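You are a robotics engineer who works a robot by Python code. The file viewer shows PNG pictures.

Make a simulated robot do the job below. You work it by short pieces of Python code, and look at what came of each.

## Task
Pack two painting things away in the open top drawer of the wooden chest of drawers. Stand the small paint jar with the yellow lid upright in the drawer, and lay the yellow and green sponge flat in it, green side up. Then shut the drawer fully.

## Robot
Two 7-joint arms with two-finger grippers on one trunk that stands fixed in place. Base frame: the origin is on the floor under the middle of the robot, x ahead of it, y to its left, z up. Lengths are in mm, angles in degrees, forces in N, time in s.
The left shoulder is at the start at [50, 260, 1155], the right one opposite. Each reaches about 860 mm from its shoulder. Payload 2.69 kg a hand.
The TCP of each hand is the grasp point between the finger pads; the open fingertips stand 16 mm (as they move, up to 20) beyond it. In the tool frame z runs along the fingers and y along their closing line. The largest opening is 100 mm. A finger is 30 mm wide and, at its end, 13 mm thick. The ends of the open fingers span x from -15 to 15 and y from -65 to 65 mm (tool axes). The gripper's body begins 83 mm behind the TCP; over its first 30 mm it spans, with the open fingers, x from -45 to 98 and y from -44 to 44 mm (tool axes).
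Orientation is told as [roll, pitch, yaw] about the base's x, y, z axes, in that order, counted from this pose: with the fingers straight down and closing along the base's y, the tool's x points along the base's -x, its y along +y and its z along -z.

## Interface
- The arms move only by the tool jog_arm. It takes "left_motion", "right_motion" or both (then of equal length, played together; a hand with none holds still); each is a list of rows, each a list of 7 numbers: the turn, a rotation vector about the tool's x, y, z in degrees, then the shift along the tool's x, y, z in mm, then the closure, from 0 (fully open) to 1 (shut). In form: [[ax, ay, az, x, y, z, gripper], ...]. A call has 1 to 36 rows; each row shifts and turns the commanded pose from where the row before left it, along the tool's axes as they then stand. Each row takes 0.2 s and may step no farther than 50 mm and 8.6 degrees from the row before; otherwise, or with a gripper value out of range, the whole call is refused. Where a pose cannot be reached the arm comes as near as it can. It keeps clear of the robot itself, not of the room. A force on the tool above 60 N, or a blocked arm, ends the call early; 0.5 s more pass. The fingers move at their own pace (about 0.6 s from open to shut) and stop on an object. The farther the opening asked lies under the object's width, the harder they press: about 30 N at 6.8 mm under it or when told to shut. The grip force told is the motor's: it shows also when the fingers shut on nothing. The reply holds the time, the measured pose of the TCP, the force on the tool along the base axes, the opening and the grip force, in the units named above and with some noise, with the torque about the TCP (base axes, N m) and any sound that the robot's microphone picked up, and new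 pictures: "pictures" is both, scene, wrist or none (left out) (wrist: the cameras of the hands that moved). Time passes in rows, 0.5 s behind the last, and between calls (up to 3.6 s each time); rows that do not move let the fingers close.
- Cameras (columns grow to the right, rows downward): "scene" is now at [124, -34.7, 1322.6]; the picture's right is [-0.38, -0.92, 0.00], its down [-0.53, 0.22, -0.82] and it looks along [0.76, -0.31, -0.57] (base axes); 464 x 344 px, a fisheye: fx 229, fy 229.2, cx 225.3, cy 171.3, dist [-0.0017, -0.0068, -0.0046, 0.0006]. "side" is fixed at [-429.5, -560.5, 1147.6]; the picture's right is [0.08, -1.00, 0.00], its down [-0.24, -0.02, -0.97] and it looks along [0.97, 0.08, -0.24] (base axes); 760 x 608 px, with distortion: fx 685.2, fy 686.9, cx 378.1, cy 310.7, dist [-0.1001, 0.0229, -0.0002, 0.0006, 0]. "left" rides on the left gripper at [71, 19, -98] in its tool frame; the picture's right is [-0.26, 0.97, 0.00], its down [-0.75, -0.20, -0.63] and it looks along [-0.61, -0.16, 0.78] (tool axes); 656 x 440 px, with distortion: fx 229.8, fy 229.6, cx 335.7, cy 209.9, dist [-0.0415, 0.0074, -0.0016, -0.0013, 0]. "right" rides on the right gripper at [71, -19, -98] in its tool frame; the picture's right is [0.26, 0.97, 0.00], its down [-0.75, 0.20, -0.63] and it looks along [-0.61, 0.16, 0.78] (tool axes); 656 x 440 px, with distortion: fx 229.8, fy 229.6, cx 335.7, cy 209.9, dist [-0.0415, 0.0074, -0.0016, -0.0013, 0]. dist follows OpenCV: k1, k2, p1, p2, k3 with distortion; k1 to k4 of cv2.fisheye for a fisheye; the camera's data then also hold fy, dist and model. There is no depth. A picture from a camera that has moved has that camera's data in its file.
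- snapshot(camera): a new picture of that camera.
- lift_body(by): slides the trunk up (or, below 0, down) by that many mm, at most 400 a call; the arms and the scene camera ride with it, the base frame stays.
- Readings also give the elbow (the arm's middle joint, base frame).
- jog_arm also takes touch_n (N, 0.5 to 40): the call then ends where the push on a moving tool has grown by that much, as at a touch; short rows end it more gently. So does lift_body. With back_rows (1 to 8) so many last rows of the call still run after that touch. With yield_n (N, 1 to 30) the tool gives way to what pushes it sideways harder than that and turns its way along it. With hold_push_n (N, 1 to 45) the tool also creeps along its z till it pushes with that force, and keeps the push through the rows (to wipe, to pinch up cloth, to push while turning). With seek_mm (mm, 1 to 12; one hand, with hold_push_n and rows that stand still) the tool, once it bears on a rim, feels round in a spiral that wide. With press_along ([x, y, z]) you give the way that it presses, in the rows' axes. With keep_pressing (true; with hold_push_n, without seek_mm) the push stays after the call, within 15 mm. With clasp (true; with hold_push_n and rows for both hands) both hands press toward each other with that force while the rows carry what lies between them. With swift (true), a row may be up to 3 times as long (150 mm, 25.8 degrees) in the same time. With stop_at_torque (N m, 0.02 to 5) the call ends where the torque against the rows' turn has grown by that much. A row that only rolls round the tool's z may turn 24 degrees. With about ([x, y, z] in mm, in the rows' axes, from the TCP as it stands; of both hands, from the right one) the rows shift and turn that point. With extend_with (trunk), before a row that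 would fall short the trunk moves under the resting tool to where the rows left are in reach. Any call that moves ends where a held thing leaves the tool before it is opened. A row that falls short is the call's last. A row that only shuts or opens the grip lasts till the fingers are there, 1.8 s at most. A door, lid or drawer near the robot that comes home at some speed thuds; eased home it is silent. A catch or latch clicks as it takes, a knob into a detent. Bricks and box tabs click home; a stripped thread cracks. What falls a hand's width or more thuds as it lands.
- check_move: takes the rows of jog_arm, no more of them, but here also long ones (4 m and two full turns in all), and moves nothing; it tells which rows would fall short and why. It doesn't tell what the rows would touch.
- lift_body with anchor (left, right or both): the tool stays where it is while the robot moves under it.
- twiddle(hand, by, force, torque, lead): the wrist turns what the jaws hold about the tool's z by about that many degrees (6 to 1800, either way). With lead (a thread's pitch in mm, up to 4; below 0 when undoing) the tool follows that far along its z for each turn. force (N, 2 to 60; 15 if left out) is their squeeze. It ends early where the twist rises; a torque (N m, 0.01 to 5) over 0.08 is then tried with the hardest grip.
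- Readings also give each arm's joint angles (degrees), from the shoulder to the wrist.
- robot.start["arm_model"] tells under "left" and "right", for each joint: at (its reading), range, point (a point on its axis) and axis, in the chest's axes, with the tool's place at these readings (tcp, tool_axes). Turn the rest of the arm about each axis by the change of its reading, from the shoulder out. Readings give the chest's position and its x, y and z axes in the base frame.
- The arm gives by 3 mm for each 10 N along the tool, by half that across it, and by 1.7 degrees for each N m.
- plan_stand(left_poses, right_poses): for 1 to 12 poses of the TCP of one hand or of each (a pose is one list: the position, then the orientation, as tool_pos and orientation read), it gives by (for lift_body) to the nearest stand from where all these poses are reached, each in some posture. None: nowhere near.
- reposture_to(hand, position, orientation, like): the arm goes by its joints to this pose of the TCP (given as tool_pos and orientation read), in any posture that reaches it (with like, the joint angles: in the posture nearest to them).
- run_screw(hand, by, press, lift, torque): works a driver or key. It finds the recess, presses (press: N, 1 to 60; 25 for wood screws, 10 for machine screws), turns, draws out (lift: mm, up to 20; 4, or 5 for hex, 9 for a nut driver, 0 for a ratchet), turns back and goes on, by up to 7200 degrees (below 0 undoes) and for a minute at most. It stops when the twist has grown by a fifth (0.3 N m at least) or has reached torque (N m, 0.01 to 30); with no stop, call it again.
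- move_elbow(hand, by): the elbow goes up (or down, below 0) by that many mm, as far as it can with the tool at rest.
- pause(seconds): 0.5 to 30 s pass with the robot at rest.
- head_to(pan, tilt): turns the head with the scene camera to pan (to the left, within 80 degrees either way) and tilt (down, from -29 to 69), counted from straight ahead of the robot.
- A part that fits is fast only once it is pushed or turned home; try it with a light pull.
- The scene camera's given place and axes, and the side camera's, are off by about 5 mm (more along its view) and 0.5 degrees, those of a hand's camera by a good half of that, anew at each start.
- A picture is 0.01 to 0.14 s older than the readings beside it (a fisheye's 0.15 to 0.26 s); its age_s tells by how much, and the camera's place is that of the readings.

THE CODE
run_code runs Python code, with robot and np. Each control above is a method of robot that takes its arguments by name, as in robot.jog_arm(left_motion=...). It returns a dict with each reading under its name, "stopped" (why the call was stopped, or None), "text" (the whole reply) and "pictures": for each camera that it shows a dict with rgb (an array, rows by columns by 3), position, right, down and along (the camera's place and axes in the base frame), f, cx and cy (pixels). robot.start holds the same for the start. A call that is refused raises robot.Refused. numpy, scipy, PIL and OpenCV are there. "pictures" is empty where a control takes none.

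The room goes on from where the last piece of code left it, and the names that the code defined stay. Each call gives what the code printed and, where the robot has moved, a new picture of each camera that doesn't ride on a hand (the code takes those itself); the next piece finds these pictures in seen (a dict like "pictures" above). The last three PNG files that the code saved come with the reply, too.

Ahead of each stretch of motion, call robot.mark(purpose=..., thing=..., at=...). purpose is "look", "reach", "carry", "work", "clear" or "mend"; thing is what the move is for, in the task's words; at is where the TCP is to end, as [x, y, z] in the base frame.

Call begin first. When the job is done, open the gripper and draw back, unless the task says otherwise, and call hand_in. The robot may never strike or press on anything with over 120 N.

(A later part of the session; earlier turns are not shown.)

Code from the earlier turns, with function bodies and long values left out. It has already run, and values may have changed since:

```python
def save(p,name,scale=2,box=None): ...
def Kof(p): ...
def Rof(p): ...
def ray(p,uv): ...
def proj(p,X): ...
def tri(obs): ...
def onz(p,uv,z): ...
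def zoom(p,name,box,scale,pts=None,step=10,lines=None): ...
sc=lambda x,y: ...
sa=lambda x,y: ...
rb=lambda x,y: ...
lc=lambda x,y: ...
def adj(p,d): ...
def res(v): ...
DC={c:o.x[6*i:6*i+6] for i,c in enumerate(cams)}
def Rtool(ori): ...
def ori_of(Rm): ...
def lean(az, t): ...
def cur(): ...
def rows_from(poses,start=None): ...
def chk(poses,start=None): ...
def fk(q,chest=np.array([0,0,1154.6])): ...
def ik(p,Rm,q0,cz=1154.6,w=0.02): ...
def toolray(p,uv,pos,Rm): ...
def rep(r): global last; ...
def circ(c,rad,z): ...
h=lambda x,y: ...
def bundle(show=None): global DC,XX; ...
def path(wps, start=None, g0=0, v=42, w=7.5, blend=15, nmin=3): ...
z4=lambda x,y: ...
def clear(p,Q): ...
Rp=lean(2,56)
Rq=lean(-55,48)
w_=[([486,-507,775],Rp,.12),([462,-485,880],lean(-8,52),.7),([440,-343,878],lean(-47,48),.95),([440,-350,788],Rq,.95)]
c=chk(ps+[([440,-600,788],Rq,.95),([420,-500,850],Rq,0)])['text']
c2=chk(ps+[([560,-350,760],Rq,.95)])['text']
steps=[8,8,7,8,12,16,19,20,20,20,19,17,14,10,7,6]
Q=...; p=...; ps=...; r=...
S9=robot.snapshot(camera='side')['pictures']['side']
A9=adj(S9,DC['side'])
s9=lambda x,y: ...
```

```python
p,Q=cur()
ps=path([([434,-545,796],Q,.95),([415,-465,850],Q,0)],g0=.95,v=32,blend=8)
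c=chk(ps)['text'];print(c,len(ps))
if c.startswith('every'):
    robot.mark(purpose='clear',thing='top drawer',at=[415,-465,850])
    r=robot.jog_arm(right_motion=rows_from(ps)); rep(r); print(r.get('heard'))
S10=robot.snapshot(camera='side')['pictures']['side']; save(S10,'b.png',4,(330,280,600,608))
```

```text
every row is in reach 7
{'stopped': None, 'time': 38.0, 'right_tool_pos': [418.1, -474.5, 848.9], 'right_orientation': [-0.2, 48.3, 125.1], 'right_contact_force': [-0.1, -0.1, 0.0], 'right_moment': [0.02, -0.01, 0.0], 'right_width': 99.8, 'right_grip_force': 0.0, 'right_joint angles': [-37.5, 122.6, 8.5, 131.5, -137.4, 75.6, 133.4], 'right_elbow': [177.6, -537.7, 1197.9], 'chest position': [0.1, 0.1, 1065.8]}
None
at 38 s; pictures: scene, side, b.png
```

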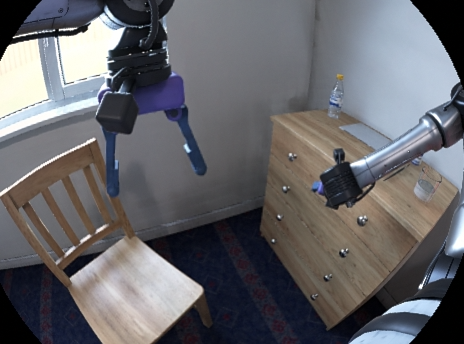

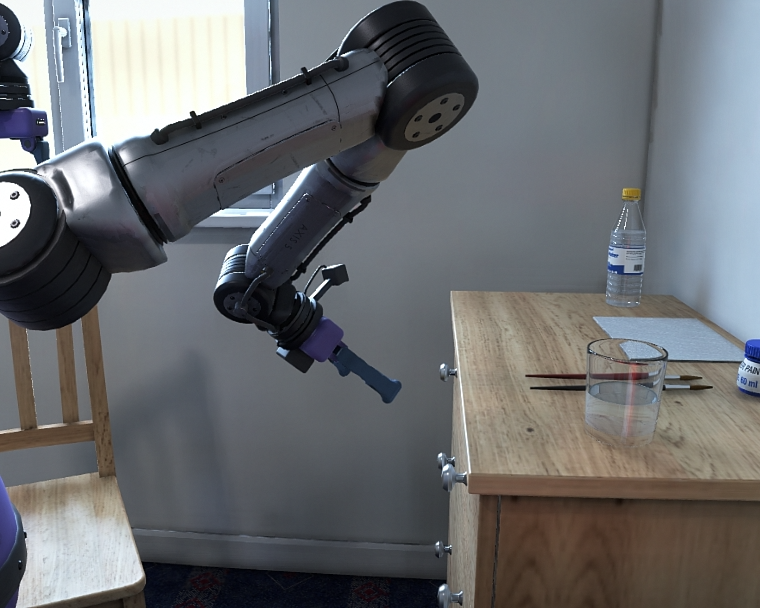

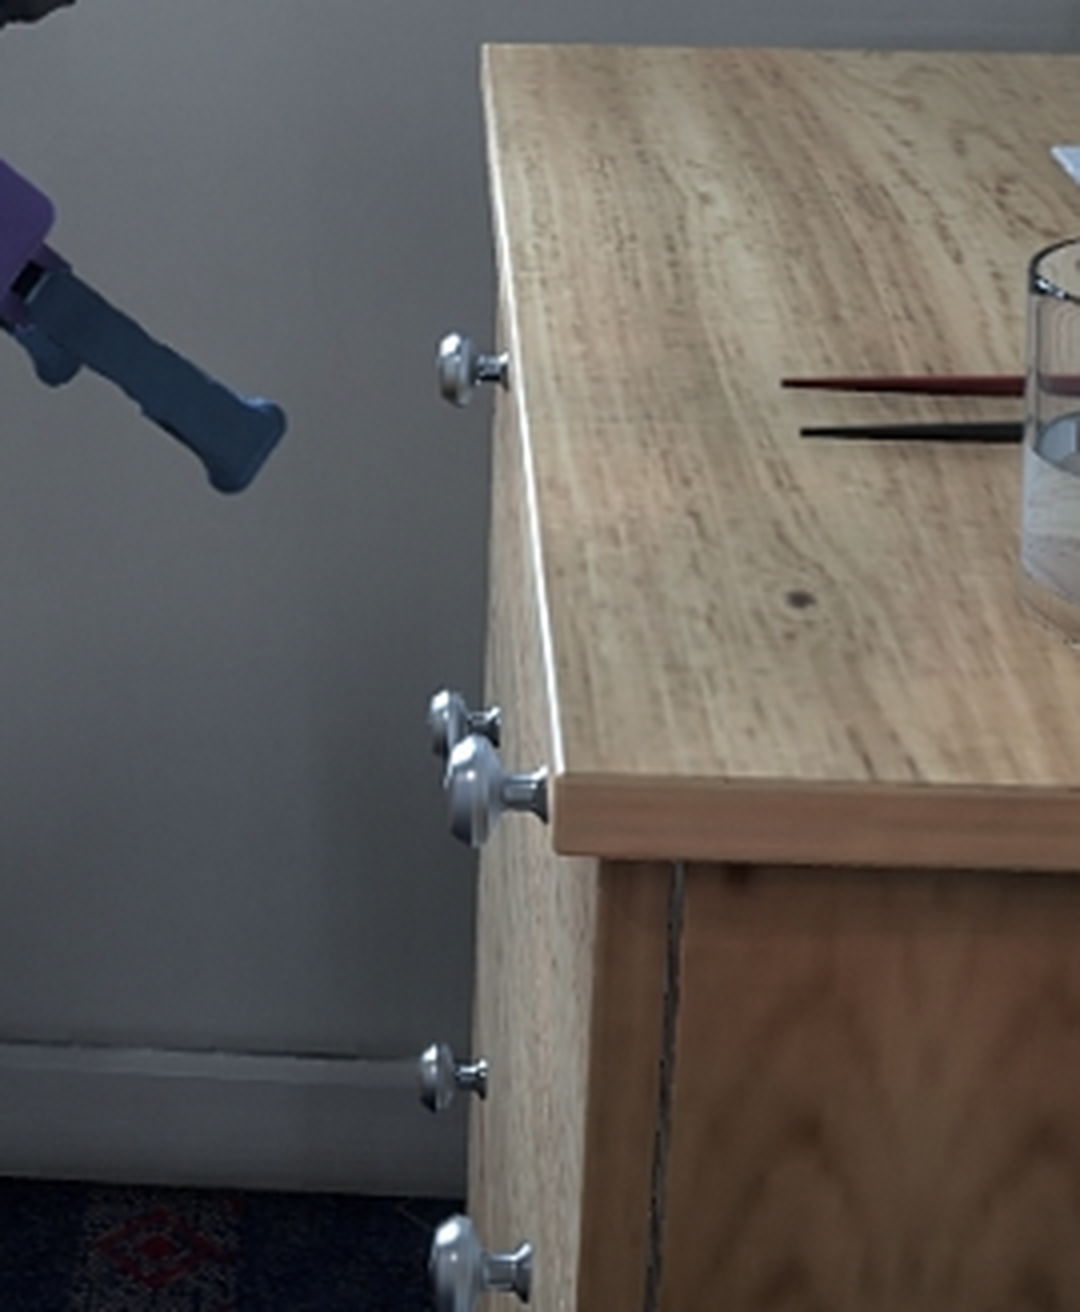

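Request:
hand_in()

```text
Handed in.
```

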